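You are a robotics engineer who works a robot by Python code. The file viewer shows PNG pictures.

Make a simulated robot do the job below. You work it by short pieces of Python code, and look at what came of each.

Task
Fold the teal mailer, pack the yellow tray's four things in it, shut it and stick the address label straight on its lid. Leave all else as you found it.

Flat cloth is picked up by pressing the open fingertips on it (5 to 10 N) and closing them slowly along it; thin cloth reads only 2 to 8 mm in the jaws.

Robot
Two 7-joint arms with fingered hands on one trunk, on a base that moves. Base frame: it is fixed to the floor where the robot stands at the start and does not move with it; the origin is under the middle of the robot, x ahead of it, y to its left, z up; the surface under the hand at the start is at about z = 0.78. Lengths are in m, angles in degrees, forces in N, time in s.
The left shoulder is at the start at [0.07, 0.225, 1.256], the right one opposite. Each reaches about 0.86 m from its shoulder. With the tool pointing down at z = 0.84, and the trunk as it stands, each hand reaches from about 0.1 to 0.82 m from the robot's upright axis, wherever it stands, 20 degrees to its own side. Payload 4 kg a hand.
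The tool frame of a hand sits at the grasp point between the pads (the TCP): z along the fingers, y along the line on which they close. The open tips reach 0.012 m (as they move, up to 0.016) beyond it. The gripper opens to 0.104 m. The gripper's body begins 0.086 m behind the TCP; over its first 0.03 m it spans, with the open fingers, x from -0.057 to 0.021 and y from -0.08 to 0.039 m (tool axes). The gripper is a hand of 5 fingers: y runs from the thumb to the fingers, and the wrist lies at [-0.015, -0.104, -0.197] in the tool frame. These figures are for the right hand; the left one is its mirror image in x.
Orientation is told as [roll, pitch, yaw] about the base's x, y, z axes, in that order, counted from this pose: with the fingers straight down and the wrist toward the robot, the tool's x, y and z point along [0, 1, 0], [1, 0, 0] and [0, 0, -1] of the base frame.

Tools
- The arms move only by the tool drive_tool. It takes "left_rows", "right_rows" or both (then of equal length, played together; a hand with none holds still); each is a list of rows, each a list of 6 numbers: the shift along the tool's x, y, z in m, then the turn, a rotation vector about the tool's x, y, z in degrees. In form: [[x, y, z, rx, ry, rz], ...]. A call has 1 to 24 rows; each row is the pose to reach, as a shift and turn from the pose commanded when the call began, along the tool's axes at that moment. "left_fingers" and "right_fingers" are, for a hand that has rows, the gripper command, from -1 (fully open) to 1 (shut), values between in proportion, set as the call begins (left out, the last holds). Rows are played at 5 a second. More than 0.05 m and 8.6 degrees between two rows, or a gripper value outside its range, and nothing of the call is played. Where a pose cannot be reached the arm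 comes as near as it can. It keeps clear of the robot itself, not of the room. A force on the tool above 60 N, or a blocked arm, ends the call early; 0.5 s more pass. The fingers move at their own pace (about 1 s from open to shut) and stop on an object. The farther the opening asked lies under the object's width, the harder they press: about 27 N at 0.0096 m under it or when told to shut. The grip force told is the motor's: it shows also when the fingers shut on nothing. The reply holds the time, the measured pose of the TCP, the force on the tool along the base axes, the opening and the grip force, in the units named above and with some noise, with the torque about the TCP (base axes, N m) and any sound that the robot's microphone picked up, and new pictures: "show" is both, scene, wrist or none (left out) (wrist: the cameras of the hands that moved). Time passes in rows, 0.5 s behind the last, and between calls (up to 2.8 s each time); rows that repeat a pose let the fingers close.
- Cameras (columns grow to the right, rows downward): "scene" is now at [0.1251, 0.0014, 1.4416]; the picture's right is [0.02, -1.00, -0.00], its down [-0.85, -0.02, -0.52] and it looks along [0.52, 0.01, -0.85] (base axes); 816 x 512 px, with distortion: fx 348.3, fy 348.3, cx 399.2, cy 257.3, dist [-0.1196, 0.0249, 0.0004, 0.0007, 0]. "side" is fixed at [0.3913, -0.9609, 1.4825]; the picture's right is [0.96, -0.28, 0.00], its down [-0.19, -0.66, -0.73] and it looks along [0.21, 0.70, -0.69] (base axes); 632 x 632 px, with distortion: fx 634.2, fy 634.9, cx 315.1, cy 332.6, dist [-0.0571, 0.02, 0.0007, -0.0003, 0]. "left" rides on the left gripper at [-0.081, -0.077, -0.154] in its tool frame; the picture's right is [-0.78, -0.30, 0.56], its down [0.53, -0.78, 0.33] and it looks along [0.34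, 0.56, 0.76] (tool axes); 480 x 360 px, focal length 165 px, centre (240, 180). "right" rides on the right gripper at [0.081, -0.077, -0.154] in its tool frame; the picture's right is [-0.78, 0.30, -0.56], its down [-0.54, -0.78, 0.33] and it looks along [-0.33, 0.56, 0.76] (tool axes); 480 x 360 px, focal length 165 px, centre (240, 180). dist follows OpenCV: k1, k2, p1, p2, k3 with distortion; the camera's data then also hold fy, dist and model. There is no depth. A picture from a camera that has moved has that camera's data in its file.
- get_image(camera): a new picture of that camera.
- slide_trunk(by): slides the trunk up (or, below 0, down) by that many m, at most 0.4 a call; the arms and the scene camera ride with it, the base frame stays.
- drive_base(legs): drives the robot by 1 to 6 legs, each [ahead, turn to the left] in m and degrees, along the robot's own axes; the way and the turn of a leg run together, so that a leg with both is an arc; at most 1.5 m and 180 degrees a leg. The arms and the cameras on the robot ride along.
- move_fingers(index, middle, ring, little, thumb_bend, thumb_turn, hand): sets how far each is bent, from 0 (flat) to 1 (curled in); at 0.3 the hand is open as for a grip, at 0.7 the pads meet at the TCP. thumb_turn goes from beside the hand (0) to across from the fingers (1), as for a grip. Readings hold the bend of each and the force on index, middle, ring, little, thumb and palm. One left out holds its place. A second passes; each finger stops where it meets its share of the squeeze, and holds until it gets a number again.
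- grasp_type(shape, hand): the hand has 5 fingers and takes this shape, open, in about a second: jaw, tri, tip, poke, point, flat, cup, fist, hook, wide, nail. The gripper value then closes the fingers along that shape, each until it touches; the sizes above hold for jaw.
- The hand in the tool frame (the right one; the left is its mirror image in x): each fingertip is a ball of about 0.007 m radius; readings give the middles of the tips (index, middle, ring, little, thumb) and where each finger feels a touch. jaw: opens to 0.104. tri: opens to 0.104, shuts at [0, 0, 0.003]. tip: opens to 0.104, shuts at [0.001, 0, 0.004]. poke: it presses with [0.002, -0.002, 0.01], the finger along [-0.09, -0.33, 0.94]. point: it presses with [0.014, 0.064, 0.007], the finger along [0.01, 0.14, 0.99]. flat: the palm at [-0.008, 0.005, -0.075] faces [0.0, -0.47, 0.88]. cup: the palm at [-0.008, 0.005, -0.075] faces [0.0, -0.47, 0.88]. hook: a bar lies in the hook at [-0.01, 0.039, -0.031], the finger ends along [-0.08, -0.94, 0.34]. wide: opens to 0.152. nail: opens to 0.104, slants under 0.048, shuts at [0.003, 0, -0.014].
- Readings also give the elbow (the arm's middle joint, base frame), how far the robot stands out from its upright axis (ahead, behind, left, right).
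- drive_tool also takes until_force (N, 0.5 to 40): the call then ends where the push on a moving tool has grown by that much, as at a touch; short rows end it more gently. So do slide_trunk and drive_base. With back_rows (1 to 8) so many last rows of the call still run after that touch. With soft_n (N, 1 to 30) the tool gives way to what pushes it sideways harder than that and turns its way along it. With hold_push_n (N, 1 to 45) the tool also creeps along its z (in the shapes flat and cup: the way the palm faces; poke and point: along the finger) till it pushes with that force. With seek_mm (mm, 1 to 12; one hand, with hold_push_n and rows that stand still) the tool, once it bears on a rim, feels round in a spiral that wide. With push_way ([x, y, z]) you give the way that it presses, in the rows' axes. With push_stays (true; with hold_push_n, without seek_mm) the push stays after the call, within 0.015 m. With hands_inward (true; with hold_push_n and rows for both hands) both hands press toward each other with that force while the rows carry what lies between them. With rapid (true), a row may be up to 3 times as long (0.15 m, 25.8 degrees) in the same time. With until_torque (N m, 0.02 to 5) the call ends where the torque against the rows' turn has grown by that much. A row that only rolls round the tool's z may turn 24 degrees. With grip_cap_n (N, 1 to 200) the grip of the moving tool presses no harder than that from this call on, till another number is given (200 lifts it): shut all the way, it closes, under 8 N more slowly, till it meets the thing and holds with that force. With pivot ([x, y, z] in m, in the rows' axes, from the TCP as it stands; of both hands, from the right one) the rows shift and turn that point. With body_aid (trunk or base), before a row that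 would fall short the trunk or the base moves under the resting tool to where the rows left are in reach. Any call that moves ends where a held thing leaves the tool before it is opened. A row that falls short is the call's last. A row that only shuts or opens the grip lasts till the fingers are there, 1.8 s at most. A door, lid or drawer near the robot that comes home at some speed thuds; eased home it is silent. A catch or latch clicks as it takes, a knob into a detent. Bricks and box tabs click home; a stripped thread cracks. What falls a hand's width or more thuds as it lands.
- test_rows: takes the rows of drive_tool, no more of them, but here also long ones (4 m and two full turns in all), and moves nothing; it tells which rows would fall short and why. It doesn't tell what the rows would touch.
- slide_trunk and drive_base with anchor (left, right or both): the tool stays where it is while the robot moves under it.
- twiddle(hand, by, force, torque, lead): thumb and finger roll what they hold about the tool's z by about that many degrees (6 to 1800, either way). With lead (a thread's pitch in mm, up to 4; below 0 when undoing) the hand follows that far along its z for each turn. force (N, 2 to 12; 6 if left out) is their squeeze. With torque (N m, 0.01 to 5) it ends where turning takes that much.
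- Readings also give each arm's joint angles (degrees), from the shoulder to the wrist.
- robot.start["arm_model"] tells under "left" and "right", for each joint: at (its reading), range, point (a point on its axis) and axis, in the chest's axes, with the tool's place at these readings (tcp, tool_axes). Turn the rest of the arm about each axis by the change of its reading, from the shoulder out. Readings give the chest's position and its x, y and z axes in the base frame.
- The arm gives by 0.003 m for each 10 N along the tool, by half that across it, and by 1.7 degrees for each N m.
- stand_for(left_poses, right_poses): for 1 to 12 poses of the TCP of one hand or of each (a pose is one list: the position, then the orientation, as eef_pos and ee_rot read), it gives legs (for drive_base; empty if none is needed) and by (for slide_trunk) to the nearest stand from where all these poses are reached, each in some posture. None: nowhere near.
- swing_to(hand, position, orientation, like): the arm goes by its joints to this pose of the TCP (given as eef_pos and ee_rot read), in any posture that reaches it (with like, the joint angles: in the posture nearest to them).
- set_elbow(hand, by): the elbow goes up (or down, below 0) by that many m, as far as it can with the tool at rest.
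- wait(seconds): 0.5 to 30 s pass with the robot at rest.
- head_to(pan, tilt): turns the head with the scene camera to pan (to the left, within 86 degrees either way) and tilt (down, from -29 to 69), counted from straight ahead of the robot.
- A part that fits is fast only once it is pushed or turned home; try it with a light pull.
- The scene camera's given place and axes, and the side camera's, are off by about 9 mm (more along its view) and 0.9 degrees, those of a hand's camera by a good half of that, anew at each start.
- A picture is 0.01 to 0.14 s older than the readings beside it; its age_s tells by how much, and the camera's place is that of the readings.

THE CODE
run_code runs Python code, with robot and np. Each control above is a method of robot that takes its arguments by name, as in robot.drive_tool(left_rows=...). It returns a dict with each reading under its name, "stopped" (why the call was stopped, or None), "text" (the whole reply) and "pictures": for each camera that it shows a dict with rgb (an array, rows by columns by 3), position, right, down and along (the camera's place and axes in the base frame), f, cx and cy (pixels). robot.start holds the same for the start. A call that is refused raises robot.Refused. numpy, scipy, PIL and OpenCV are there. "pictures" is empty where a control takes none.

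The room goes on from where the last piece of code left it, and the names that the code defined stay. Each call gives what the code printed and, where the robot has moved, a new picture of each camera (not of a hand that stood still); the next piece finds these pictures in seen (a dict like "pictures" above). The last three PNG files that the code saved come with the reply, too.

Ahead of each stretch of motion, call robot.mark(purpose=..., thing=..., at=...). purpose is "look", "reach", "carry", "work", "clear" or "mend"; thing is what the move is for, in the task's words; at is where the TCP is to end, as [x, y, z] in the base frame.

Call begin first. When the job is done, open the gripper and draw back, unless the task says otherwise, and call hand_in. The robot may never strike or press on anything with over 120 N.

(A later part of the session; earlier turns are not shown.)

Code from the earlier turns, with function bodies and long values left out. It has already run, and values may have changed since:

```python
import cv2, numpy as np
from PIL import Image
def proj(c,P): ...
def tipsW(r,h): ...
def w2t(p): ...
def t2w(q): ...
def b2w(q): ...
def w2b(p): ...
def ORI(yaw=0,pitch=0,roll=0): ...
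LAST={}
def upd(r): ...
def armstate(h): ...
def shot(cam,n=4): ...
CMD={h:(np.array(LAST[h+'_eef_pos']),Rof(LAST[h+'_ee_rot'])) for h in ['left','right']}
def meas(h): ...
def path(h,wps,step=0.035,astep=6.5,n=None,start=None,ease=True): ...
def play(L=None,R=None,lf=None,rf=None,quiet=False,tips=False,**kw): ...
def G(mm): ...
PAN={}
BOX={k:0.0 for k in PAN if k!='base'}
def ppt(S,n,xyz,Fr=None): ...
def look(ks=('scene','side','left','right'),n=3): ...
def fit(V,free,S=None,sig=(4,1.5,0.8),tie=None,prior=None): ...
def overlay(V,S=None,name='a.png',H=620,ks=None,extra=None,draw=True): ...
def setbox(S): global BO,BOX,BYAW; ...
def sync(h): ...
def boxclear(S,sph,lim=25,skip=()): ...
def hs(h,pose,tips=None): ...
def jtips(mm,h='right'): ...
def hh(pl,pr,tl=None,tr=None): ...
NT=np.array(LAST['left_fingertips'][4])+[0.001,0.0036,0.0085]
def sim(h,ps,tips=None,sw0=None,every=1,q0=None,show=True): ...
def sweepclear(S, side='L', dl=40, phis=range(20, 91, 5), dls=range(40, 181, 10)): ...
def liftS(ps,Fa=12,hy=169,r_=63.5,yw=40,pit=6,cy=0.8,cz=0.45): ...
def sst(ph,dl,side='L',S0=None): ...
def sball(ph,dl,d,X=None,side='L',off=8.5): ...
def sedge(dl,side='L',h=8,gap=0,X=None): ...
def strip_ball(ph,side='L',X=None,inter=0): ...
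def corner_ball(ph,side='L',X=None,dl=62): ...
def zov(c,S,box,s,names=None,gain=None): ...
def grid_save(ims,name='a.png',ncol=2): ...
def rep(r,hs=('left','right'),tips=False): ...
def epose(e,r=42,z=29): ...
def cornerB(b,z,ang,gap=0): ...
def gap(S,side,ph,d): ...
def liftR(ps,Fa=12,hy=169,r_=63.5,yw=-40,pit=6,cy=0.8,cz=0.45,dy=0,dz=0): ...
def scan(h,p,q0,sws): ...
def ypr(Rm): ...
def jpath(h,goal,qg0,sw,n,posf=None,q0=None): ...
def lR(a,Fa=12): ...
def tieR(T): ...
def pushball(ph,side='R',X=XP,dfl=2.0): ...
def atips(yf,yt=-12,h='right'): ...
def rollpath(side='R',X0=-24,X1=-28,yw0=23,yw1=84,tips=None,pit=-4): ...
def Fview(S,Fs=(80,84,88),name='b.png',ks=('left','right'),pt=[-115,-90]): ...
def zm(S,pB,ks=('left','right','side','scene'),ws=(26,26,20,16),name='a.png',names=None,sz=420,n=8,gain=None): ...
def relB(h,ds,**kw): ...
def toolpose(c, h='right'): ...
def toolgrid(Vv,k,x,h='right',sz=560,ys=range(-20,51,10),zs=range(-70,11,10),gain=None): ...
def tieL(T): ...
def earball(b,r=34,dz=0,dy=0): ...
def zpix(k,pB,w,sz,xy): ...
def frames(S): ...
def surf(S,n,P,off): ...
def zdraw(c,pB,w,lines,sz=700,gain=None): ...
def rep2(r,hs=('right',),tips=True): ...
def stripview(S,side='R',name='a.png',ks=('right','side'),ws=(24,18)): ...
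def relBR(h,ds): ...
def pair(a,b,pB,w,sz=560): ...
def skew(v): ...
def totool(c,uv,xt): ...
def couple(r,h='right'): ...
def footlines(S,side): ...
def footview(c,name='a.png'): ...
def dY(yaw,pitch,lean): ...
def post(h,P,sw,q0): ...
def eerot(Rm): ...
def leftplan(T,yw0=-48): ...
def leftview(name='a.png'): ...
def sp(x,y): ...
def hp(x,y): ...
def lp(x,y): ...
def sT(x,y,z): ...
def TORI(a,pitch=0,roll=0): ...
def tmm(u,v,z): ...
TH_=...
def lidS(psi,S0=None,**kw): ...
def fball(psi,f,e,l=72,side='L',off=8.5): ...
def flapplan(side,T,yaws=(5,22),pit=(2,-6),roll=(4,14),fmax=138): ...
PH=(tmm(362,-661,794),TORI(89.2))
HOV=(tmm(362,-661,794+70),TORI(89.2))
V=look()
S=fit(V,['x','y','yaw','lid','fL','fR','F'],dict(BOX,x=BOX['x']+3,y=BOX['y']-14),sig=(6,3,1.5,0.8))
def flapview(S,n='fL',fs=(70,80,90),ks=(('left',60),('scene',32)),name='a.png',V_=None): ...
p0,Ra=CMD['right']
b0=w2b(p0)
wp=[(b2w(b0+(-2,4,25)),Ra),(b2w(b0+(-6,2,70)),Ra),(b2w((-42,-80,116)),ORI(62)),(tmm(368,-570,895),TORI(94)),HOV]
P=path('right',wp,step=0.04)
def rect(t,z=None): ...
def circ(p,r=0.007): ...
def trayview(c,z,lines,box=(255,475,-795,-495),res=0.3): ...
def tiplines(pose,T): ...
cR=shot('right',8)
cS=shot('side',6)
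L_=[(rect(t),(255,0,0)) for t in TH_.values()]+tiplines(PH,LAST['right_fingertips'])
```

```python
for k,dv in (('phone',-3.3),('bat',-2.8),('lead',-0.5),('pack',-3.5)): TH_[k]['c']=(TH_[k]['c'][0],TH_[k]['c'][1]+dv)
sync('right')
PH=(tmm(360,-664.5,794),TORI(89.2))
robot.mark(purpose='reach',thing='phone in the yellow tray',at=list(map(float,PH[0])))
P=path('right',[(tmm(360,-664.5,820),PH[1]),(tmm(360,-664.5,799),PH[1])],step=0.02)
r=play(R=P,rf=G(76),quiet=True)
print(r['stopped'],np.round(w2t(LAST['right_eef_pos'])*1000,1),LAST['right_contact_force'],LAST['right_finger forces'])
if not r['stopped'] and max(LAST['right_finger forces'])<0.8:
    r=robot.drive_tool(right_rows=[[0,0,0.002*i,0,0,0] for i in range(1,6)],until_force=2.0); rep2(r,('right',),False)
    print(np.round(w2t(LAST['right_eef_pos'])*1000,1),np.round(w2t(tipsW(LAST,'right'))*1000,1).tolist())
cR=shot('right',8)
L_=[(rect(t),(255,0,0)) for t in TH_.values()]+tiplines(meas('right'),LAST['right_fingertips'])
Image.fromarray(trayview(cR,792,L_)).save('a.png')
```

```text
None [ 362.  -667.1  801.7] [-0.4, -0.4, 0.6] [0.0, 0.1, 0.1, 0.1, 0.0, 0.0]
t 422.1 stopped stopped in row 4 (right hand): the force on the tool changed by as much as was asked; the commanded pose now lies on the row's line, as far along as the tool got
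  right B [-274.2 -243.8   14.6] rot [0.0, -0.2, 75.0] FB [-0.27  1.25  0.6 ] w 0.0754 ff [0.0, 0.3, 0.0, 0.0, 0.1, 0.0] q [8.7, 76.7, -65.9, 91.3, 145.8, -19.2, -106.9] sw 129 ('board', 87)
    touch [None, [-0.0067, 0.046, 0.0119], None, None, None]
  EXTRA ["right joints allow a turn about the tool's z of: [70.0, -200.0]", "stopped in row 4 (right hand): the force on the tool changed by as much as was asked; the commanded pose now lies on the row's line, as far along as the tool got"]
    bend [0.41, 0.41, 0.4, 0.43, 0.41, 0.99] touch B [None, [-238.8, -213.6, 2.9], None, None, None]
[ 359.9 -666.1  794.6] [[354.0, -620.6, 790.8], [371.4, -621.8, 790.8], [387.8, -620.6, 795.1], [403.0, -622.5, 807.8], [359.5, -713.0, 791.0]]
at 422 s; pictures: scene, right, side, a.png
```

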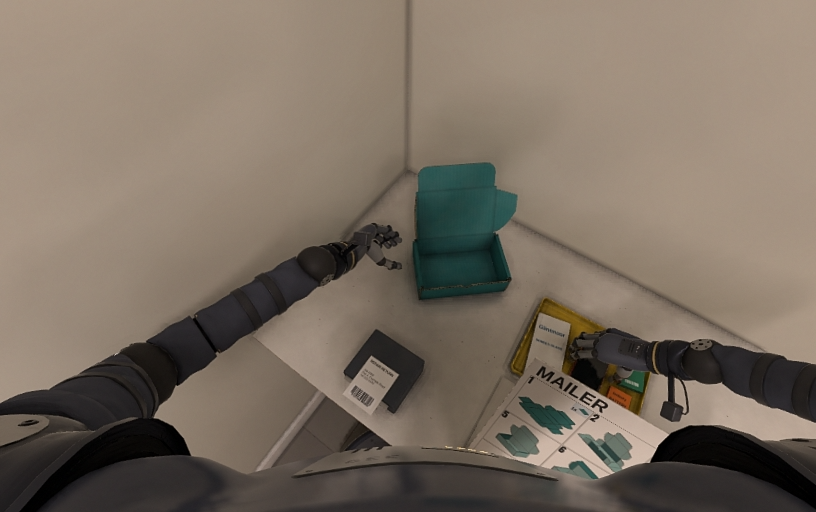

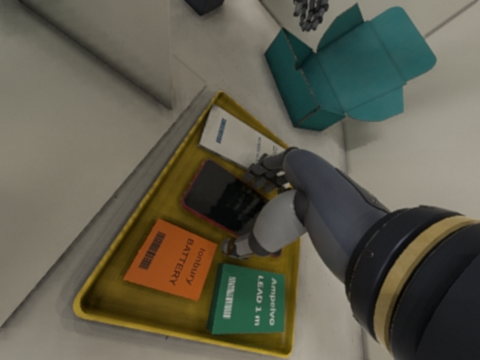

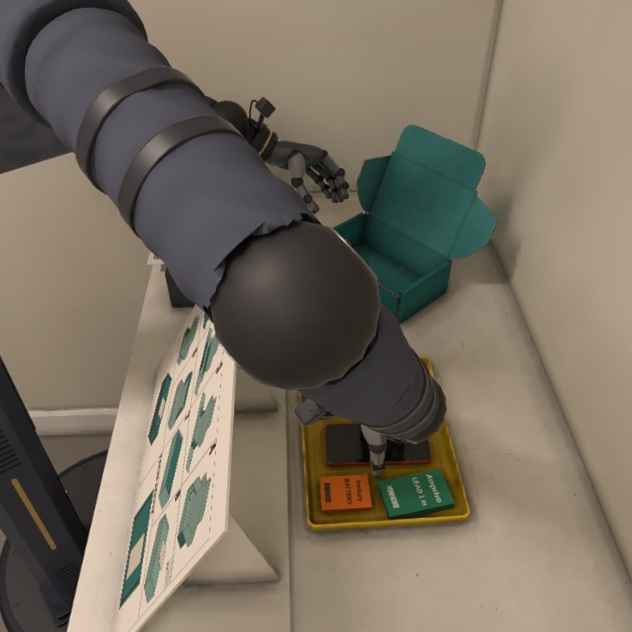

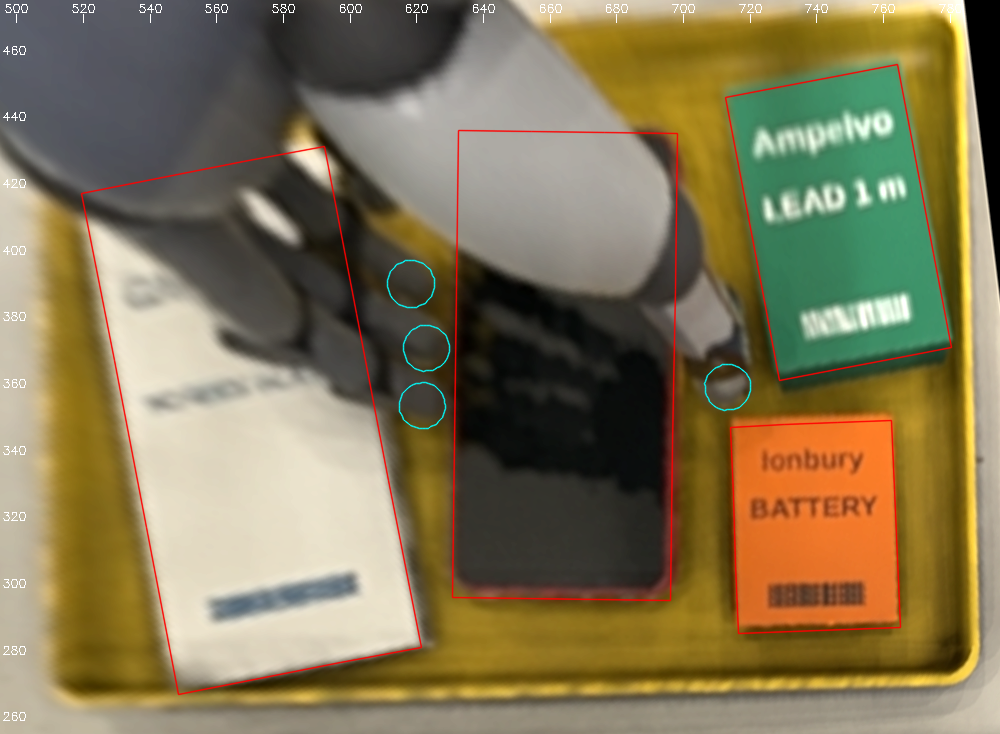

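```python
r=robot.drive_tool(right_rows=[[0,0,0,0,0,0]],right_fingers=1.0,grip_cap_n=18); rep2(r,('right',),False)
print(LAST['right_finger_force'],np.round(w2t(LAST['right_eef_pos'])*1000,1),np.round(w2t(tipsW(LAST,'right'))*1000,1).tolist())
sync('right')
cR=shot('right',8)
L_=[(rect(t),(255,0,0)) for t in TH_.values()]+tiplines(meas('right'),LAST['right_fingertips'])
Image.fromarray(trayview(cR,792,L_)).save('a.png')
V=look(('scene','side','left'))
S=fit(V,['x','y','yaw','lid','fR','F'],BOX); setbox(S)
# plan
def carryplan(goalB,yawg=0,lift=45,via=((-60,-150,112),),top=100):
    p0,Ra=CMD['right']; y0=ypr(Ra)[0]
    wp=[(p0+[0,0,lift/1000],Ra)]
    wp+=[(b2w((-150,-190,108)),ORI(yawg+(y0-yawg)*0.72)),(b2w((-50,-85,112)),ORI(yawg+(y0-yawg)*0.28)),(b2w((goalB[0]-2,goalB[1]-4,top)),ORI(yawg)),(b2w(goalB),ORI(yawg))]
    return wp
wp=carryplan((-6,0,80),top=98)
P=path('right',wp,step=0.035,astep=5)
o=sim('right',P,every=2)
for p in P[6:]: print(np.round(w2b(p[0])),ypr(p[1]),boxclear(BOX,hs('right',p),25,skip=('base',)),hh(meas('left'),p))
for z in (60,40,14):
    p=(b2w((-6,0,z)),ORI(0)); print(z,boxclear(BOX,hs('right',p),25),hh(meas('left'),p))
o=sim('right',path('right',[(b2w((-6,0,14)),ORI(0))],start=P[-1],n=2),q0=o[-1][1])
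```

```text
t 423.5 stopped None
  right B [-273.6 -244.4   15.2] rot [-0.1, -0.1, 74.5] FB [ 1.12 -0.89  1.  ] w 0.0605 ff [9.5, 5.4, 2.1, 0.0, 17.2, 0.1] q [8.5, 76.8, -65.7, 91.4, 146.1, -18.8, -106.9] sw 129 ('board', 87)
    touch [[0.0061, 0.0339, 0.0038], [-0.0109, 0.0343, 0.0037], [-0.0278, 0.0344, 0.0035], None, [-0.0002, -0.0336, 0.0042]]
  EXTRA ["right joints allow a turn about the tool's z of: [70.0, -200.0]"]
    bend [0.45, 0.45, 0.47, 0.51, 0.48, 0.99] touch B [[-255.6, -215.1, 11.4], [-242.6, -226.1, 11.6], [-229.9, -237.3, 11.8], None, [-295.8, -269.6, 10.9]]
18.3 [ 360.7 -666.2  795.2] [[355.2, -627.1, 791.6], [372.4, -627.6, 791.2], [389.5, -629.1, 795.2], [404.3, -632.0, 807.5], [358.8, -704.6, 791.7]]
fit {'x': 746.5, 'y': -141.6, 'yaw': 25.9, 'lid': -24.9, 'fR': -1.9, 'F': 82.6} sd [0.2 0.2 0.1 0.1 0.7 1.3] rms 0.062
   0 [-274. -248.   41.] e0.000 q [10, 81, -67, 96, 145, -18, -104] sw129 arm ('board', 98) hand ('board', 65)
   2 [-265. -245.   74.] e0.000 q [13, 85, -68, 102, 140, -16, -94] sw129 arm ('board', 111) hand ('board', 51)
   4 [-212. -224.   97.] e0.000 q [27, 82, -74, 105, 107, -16, -54] sw118 arm ('board', 132) hand ('board', 67)
   6 [-148. -188.  108.] e0.000 q [36, 74, -76, 105, 74, -21, -13] sw106 arm ('board', 145) hand ('board', 87)
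   8 [ -98. -145.  111.] e0.000 q [36, 65, -71, 105, 48, -31, 18] sw93 arm ('board', 138) hand ('board', 89)
   10 [-57. -97. 112.] e0.000 q [36, 54, -66, 103, 34, -44, 36] sw80 arm ('board', 119) hand ('board', 109)
   12 [-28. -44. 109.] e0.000 q [36, 42, -64, 100, 24, -55, 47] sw69 arm ('board', 91) hand ('board', 130)
   14 [-9. -5. 99.] e0.000 q [36, 33, -64, 95, 17, -61, 54] sw61 arm ('board', 69) hand ('board', 140)
   15 [-6. -0. 80.] e0.000 q [35, 31, -64, 92, 15, -59, 55] sw60 arm ('board', 60) hand ('board', 140)
[-148. -188.  108.] [34.5  0.   0. ] {} (299, 'thtip', 'idx')
[-123. -168.  110.] [29.7  0.   0. ] {} (276, 'thtip', 'idx')
[ -98. -145.  111.] [24.9  0.   0. ] {} (252, 'thtip', 'idx')
[ -75. -121.  112.] [20.2  0.   0. ] {} (230, 'thtip', 'idx')
[-57. -97. 112.] [15.7  0.   0. ] {} (209, 'idxtip', 'idx')
[-43. -71. 112.] [11.5  0.   0. ] {} (179, 'cam', 'cam')
[-28. -44. 109.] [7.6 0.  0. ] {} (141, 'cam', 'cam')
[-16. -20. 105.] [4. 0. 0.] {} (108, 'cam', 'cam')
[-9. -5. 99.] [0.6 0.  0. ] {} (86, 'cam', 'cam')
[-6. -0. 80.] [0. 0. 0.] {'F': (21, 'thtip')} (81, 'cam', 'cam')
60 {'F': (15, 'thtip'), 'B': (17, 'mid'), 'lid': (17, 'mid')} (85, 'cam', 'cam')
40 {'F': (13, 'thtip'), 'B': (9, 'mid'), 'lid': (9, 'mid')} (92, 'cam', 'cam')
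14 {'base': (0, 'thtip'), 'F': (9, 'thtip'), 'B': (6, 'mid'), 'lid': (13, 'mid')} (96, 'thumb', 'cam')
   0 [-6. -0. 47.] e0.000 q [33, 29, -65, 86, 12, -55, 56] sw60 arm ('board', 48) hand ('board', 141)
   1 [-6. -0. 14.] e0.000 q [32, 27, -66, 80, 10, -50, 57] sw59 arm ('board', 35) hand ('disp', 141)
at 423 s; pictures: scene, right, side, a.png
```

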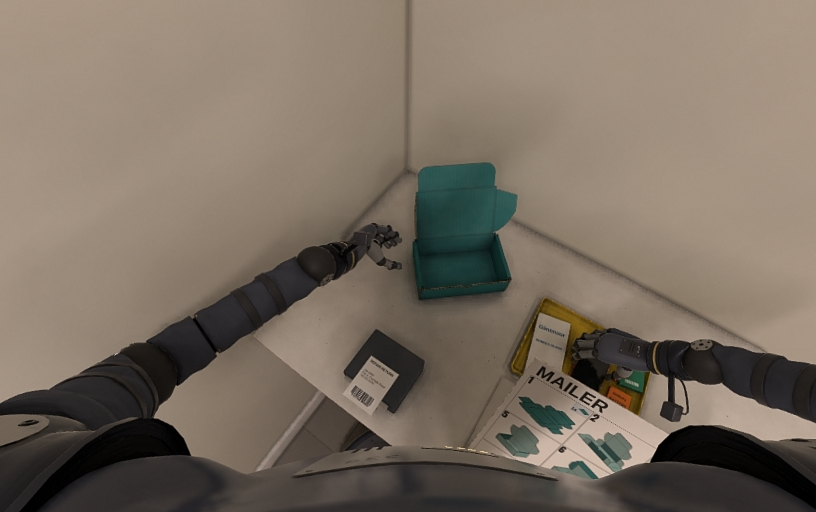

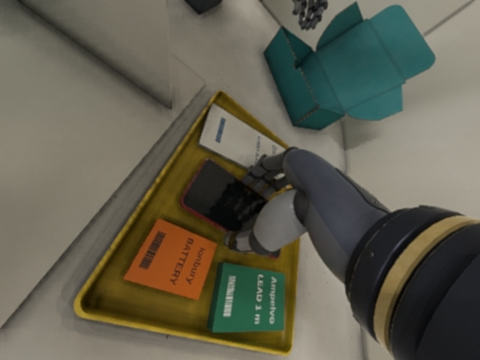

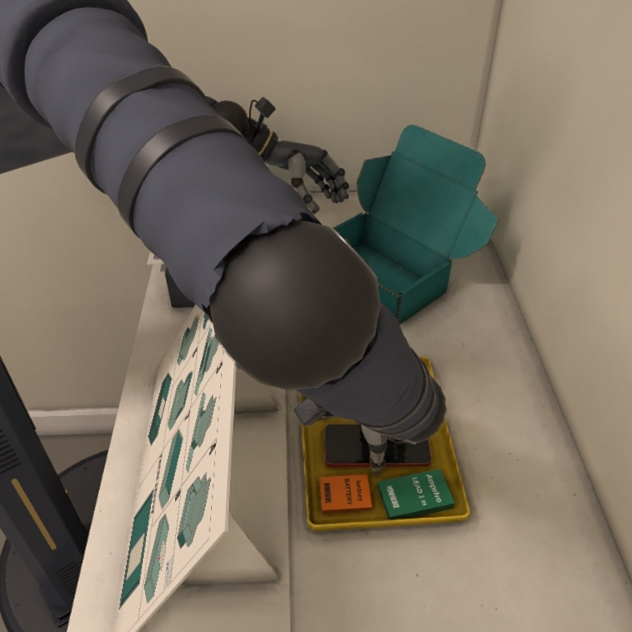

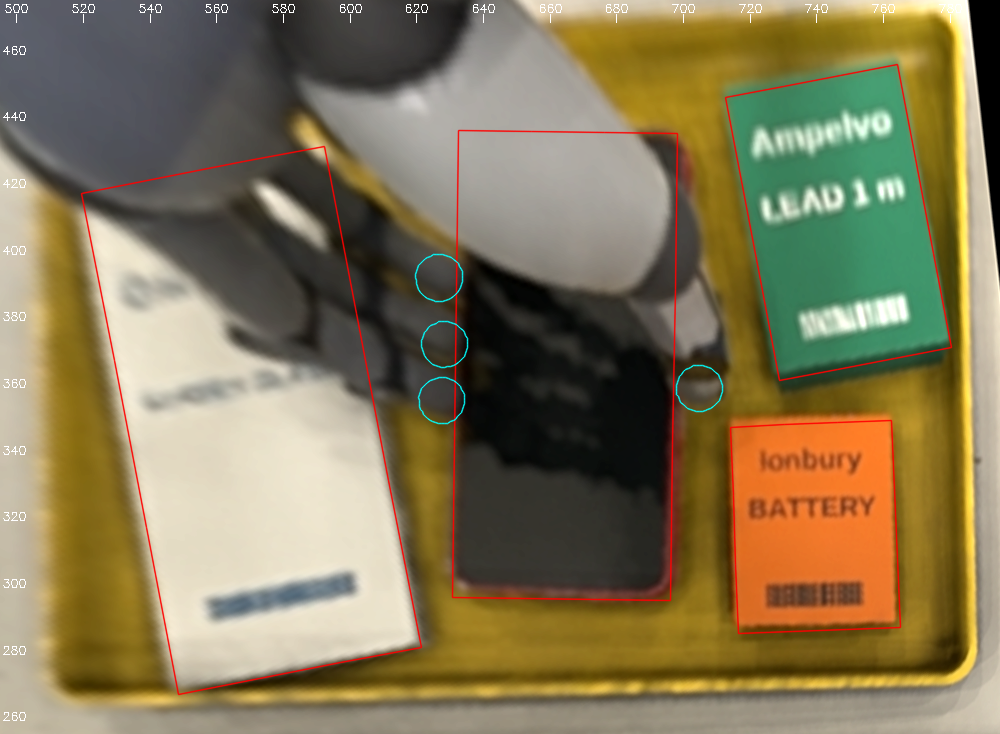

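```python
wp=carryplan((-6,5,86),top=100)
p0,Ra=CMD['right']
P=[(p0+[0,0,z],Ra) for z in (0.004,0.013)]
P+=path('right',wp,step=0.035,astep=5,start=P[-1])
robot.mark(purpose='carry',thing='phone',at=list(map(float,b2w((-6,5,15)))))
r=play(R=P)
print(LAST['right_finger_force'],LAST['right_contact_force'],armstate('right'))
V=look()
S=fit(V,['x','y','yaw','lid'],BOX); overlay(V,S)
```

```text
t 424.9 stopped stopped in row 5 (right hand): the held thing left the tool; the commanded pose is now the measured one stopped in row 5 (right hand): the held thing left the tool; the commanded pose is now the measured one
  right B [-274.4 -248.7   54.3] rot [-0.1, -0.2, 74.0] FB [-0.14  0.18  0.3 ] w 0.0242 ff [0.0, 0.0, 0.1, 0.0, 0.0, 0.1] q [8.9, 83.0, -65.3, 98.8, 144.5, -17.3, -102.1] sw 130 ('board', 102)
0.1 [-0.2, 0.1, 0.3] (np.float64(130.49227459695692), {'wall': 585, 'back': 222, 'board': 102, 'disp': 449})
fit {'x': 746.5, 'y': -141.8, 'yaw': 26.0, 'lid': -24.8} sd [0.2 0.2 0.1 0.1] rms 0.060
at 426 s; pictures: scene, right, side, a.png
```

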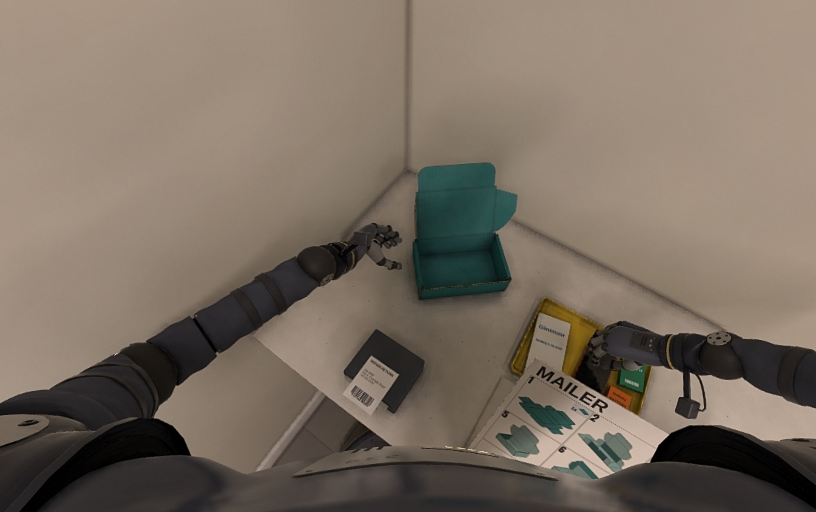

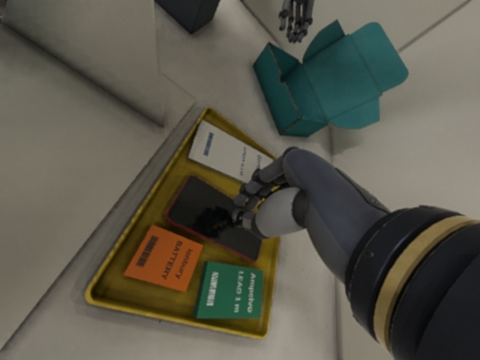

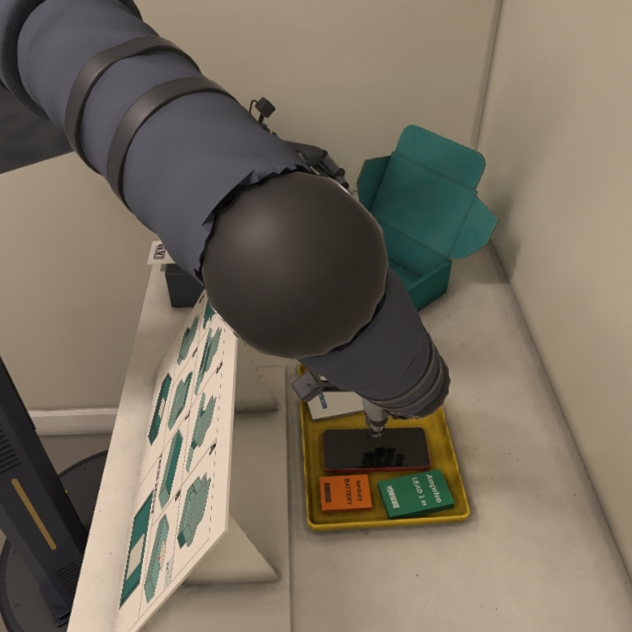

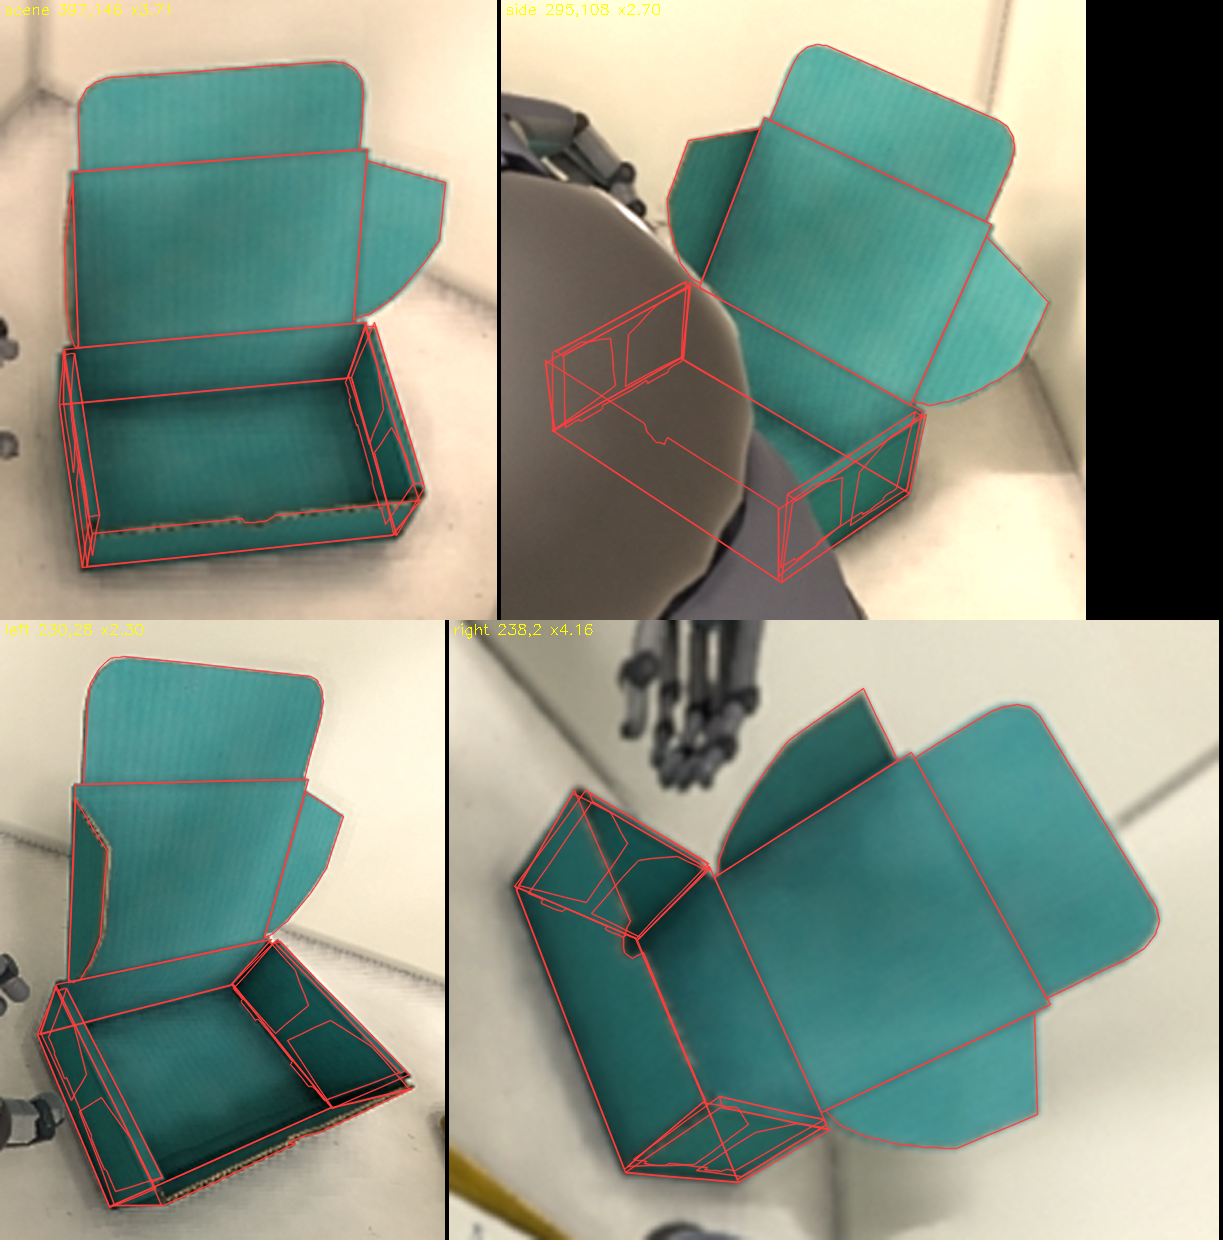

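```python
upd(robot.get_image(camera='right')) if False else None
print('NT',NT)
cR=shot('right',10); cS=shot('side',8)
ph=dict(TH_['phone'],c=(362.5,-674),a=0.3)
L_=[(rect(t),(255,0,0)) for t in (ph,TH_['bat'],TH_['lead'],TH_['pack'])]
Image.fromarray(trayview(cR,791.5,L_)).save('a.png'); Image.fromarray(trayview(cS,791.5,L_)).save('b.png')
Image.fromarray(np.hstack([zov(cR,None,(215,165,285,245),9,gain=2.5),zov(shot('left',8),None,(195,160,275,270),720/110,gain=2.2)[:720]][:1])).save('c.png')
```

```text
NT [ 0.0006 -0.0228 -0.0066]
at 426 s; pictures: a.png, b.png, c.png
```

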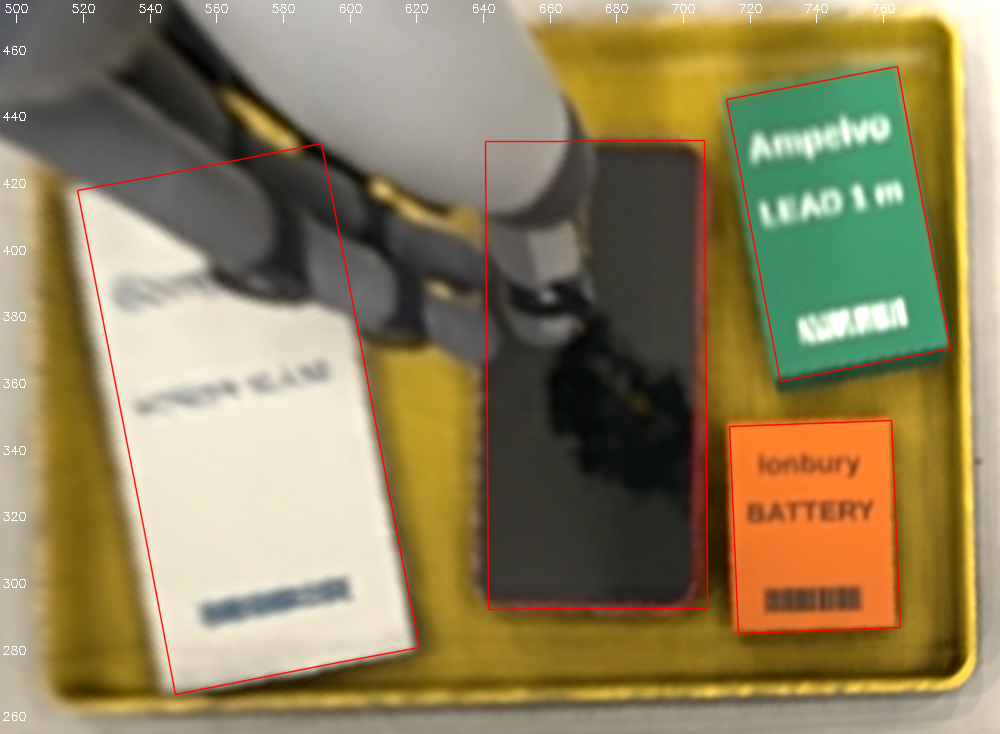

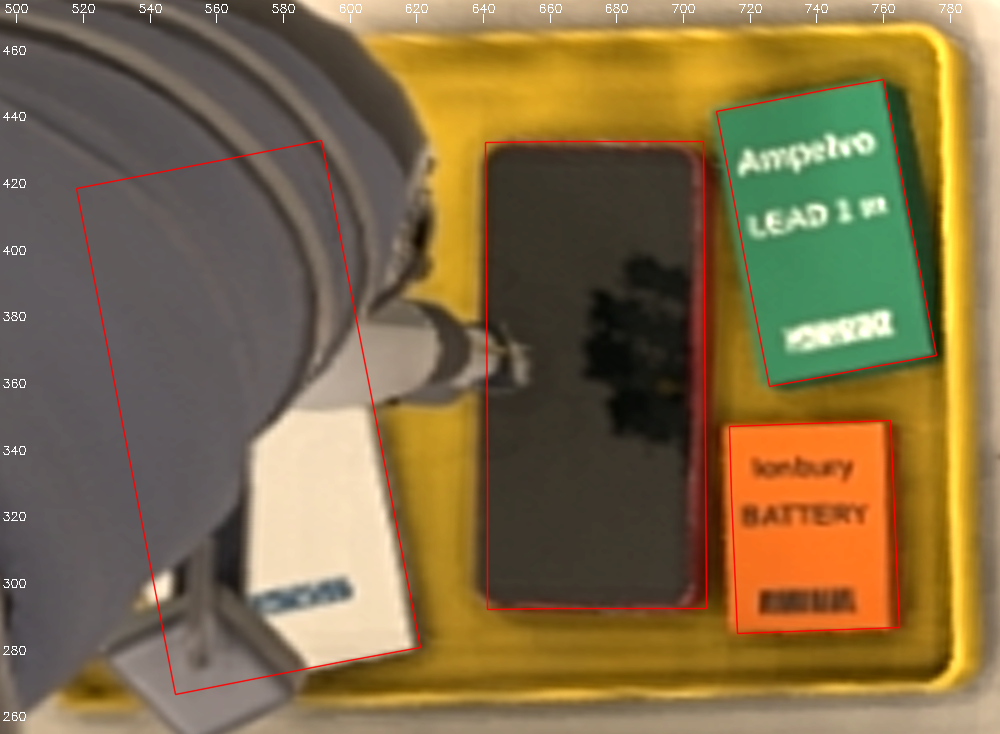

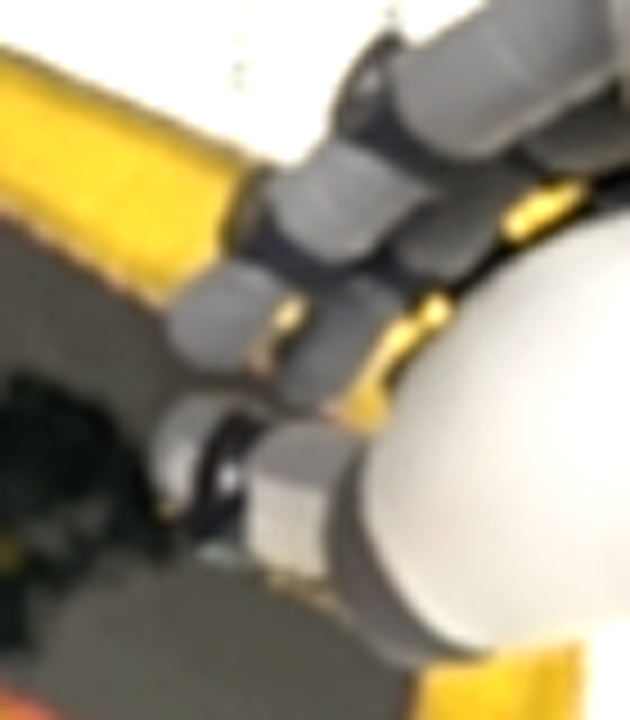

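```python
TH_['phone'].update(c=(362,-671.8),a=-0.8,top=791.5)
robot.mark(purpose='mend',thing='phone',at=list(map(float,tmm(361,-670,794))))
r=robot.grasp_type(shape='tri',hand='right'); rep2(r,('right',),False)
print(np.round(w2t(LAST['right_eef_pos'])*1000,1), np.round(np.array(LAST['right_fingertips'])*1000,1).tolist())
cR=shot('right',8)
L_=[(rect(t),(255,0,0)) for t in TH_.values()]+tiplines((tmm(361,-669.5,794),TORI(89.2)),jtips(76))
Image.fromarray(trayview(cR,791.5,L_)).save('a.png')
```

```text
t 426.5 stopped None
  right B [-273.6 -247.3   54.4] rot [-0.1, -0.2, 74.0] FB [-0.    0.22  0.5 ] w 0.0969 ff [0.0, 0.0, 0.1, 0.1, 0.0, 0.1] q [8.9, 83.0, -65.3, 98.8, 144.5, -17.3, -102.2] sw 130 ('board', 101)
    bend [0.33, 0.32, 0.94, 0.93, 0.34, 1.0] touch B []
[ 360.4 -665.9  834.4] [[8.1, 55.7, 4.3], [-9.7, 56.7, 4.8], [-25.1, -6.6, -52.4], [-35.5, -9.4, -57.7], [0.0, -56.9, 2.3]]
at 427 s; pictures: scene, right, side, a.png
```

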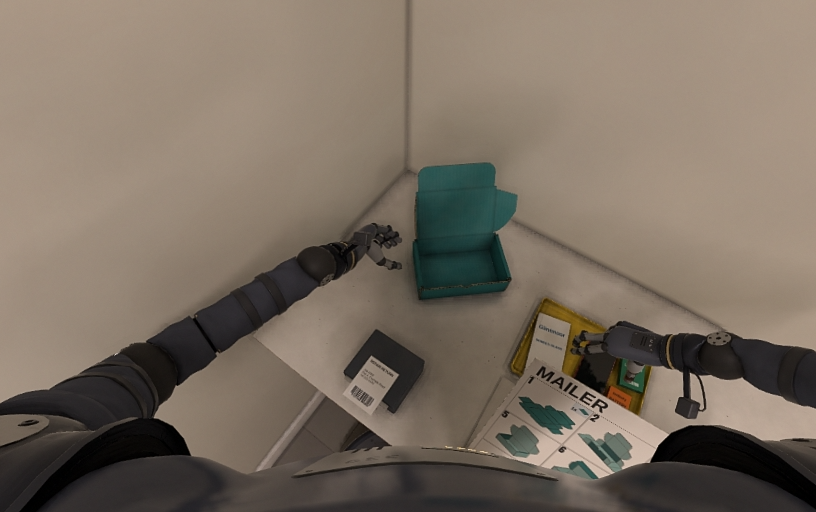

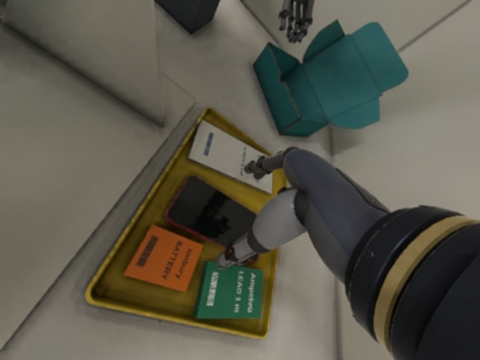

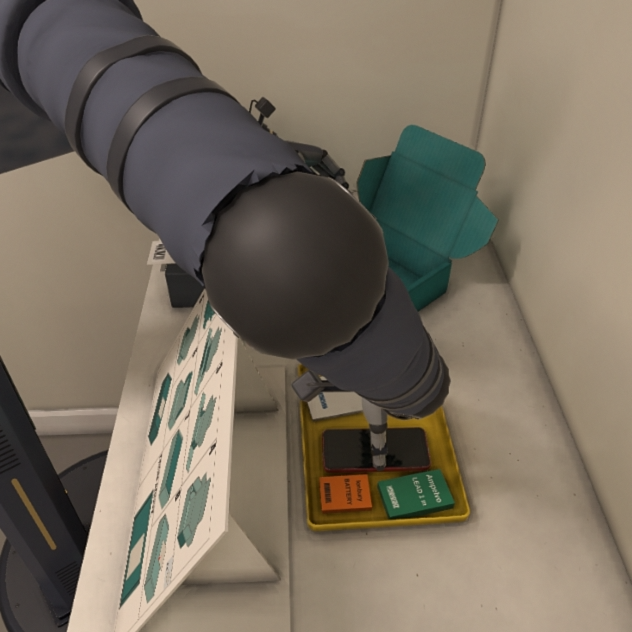

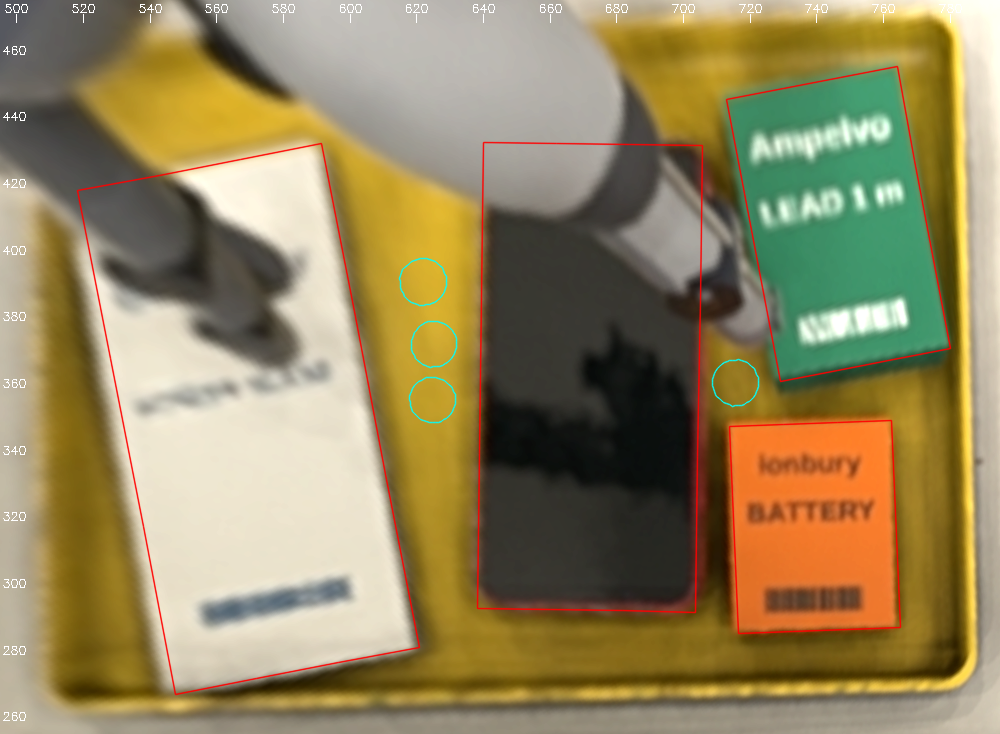

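```python
def tm(): return np.round(w2t(LAST['right_eef_pos'])*1000,1)
def tipsT(): return np.round(w2t(tipsW(LAST,'right'))*1000,1)
def report(r):
    upd(r); print('t',r['time'],'stop',r['stopped'],r.get('heard',''),'\n  TCP',tm(),'rot',LAST['right_ee_rot'],'F',LAST['right_contact_force'],'M',LAST['right_moment'],'w',LAST['right_grip_width'],'grip',LAST['right_finger_force'],'ff',LAST['right_finger forces'],'\n  tips',tipsT()[[0,1,4]].tolist(),'\n  tool tips',np.round(np.array(LAST['right_fingertips'])[[0,1,4]]*1000,1).tolist(),'\n  touch',[None if t is None else np.round(np.array(t)*1000,1).tolist() for t in (r.get('right_touch') or [])])
sync('right')
Rg=TORI(89.2,-1.0)
P=path('right',[(tmm(361,-669.5,822),Rg),(tmm(361,-669.3,804),Rg)],step=0.012)
r=play(R=P,rf=G(72),quiet=True); report(r)
```

```text
t 428.2 stop None  
  TCP [ 360.2 -670.9  803.9] rot [-0.1, -1.2, 74.8] F [-0.6, -0.2, -0.6] M [0.01, -0.02, -0.03] w 0.0715 grip 0.0 ff [0.0, 0.0, 0.0, 0.1, 0.0, 0.0] 
  tips [[351.5, -627.8, 801.3], [370.1, -627.7, 801.1], [359.4, -714.6, 799.4]] 
  tool tips [[9.3, 42.9, 3.5], [-9.3, 43.3, 3.7], [0.2, -43.8, 3.6]] 
  touch []
at 428 s; pictures: scene, right, side
```

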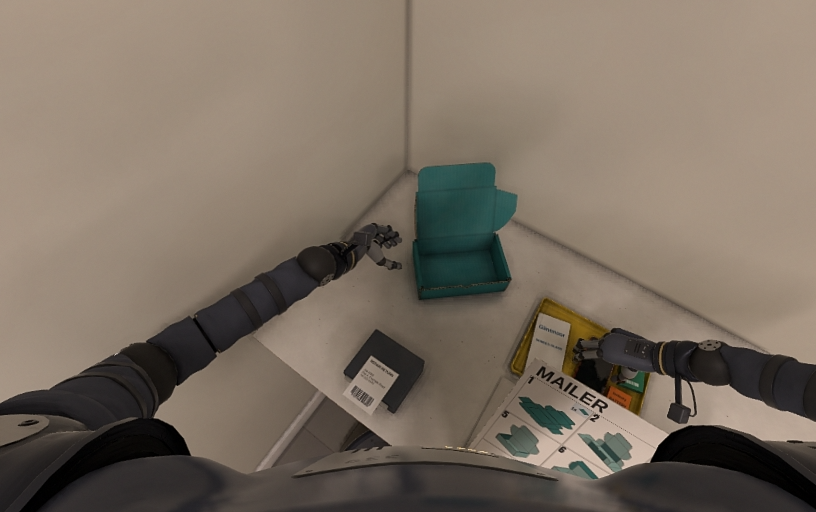

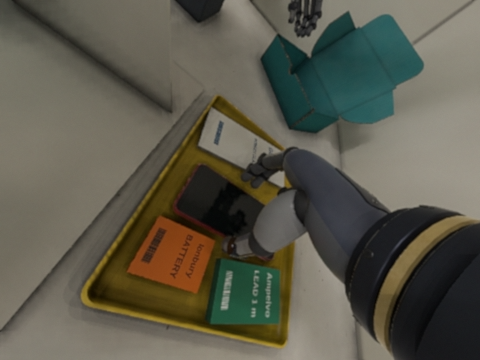

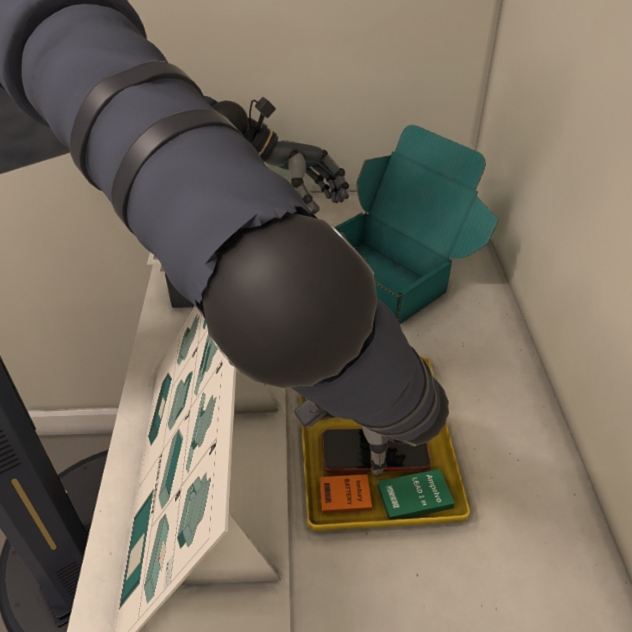

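```python
rw=[[-0.0008*min(1,i/3),0.0,0.002*i,0.9*min(1,i/3),0,0] for i in range(1,9)]
r=robot.drive_tool(right_rows=rw,until_force=5.0); report(r)
```

```text
t 430.2 stop stopped in row 7 (right hand): the force on the tool changed by as much as was asked; the commanded pose now lies on the row's line, as far along as the tool got  
  TCP [ 359.7 -669.1  796.5] rot [-0.2, -0.1, 74.8] F [-0.3, -1.2, 1.9] M [0.07, -0.07, -0.02] w 0.0756 grip 0.0 ff [0.0, 2.1, 0.0, 0.0, 0.5, 0.0] 
  tips [[351.0, -626.0, 793.0], [369.6, -627.0, 793.1], [359.3, -714.4, 792.4]] 
  tool tips [[9.3, 42.9, 3.5], [-9.3, 42.2, 3.5], [-0.2, -45.3, 4.0]] 
  touch [None, [-10.7, 42.8, 12.1], None, None, [0.3, -36.9, 3.4]]
at 430 s; pictures: scene, right, side
```

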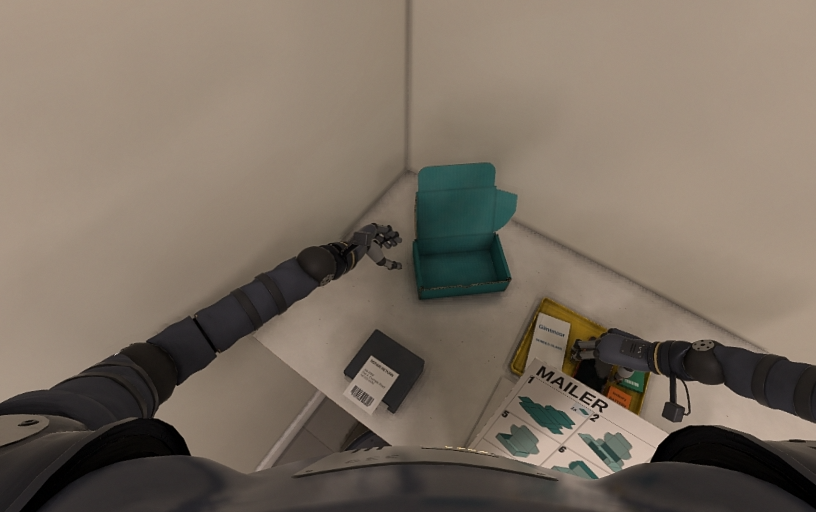

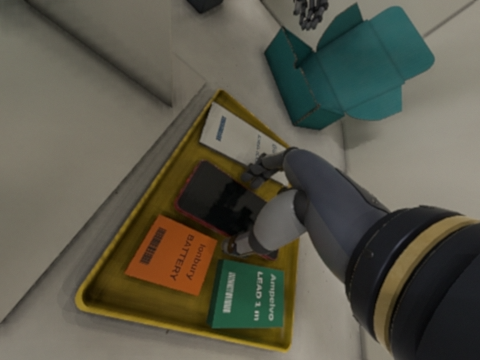

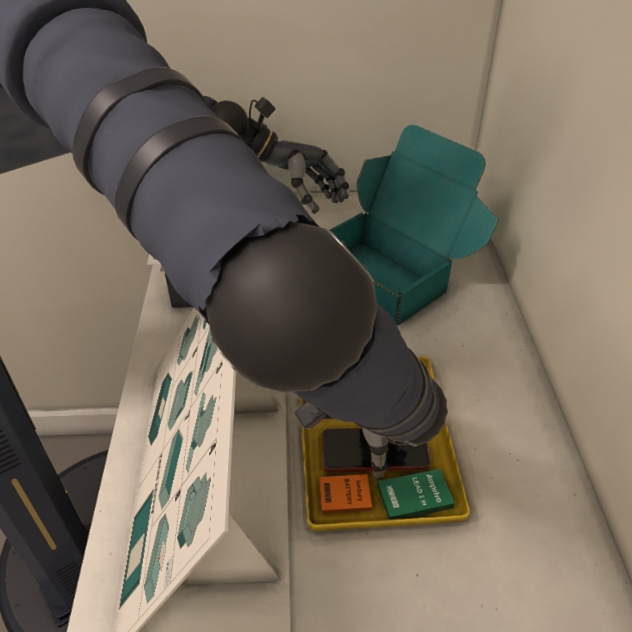

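```python
r=robot.drive_tool(right_rows=[[0,0,0.0005*i,0,0.2*i,0] for i in (1,2,3,3)],hold_push_n=7); report(r); print(r.get('right_mean force'))
```

```text
t 431.2 stop None  
  TCP [ 361.9 -670.   794.9] rot [0.3, -0.4, 74.9] F [-2.1, -1.7, 7.1] M [0.28, -0.13, 0.04] w 0.0692 grip 0.1 ff [0.6, 6.5, 0.0, 0.0, 0.4, 0.0] 
  tips [[353.1, -626.9, 791.7], [370.4, -626.8, 791.5], [361.0, -713.0, 792.5]] 
  tool tips [[9.3, 42.9, 3.5], [-8.0, 43.2, 3.7], [0.3, -43.1, 2.1]] 
  touch [[13.5, 45.5, 11.2], [-11.7, 43.9, 11.6], None, None, [0.1, -35.8, 3.3]]
None
at 431 s; pictures: scene, right, side
```

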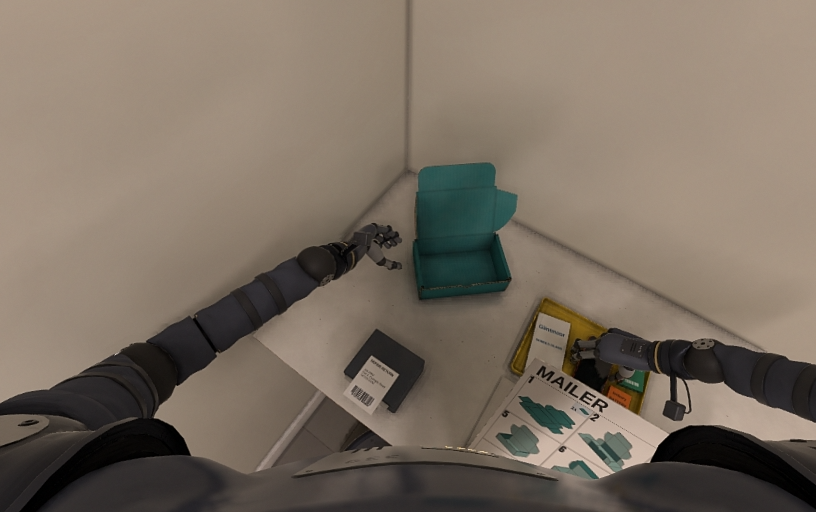

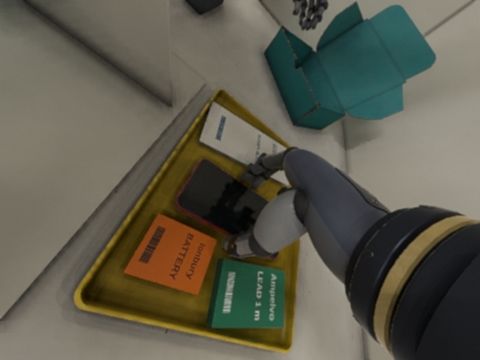

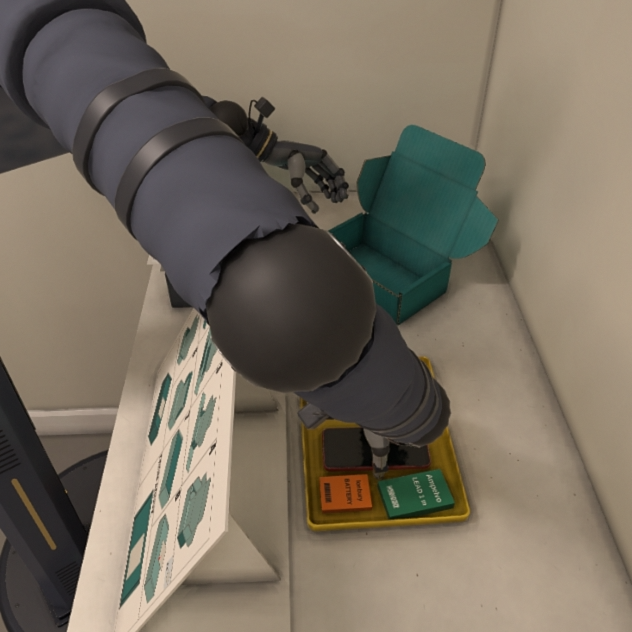

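```python
r=robot.drive_tool(right_rows=[[0,0,0,-a,0,0] for a in (0.5,0.9,0.9)],hold_push_n=7); report(r)
ff=LAST['right_finger forces']
```

```text
t 432.2 stop None  
  TCP [ 363.8 -668.7  795.5] rot [0.2, -0.9, 75.2] F [-0.5, 0.9, 7.8] M [-0.08, 0.02, -0.02] w 0.0733 grip 0.1 ff [0.0, 3.1, 0.0, 0.0, 4.9, 0.1] 
  tips [[354.8, -625.7, 792.7], [373.2, -625.6, 792.1], [363.5, -711.0, 791.8]] 
  tool tips [[9.3, 42.9, 3.5], [-9.1, 43.1, 4.0], [0.0, -42.3, 3.0]] 
  touch [None, [-12.8, 44.4, 12.9], None, None, [3.7, -48.4, 10.3]]
at 432 s; pictures: scene, right, side
```

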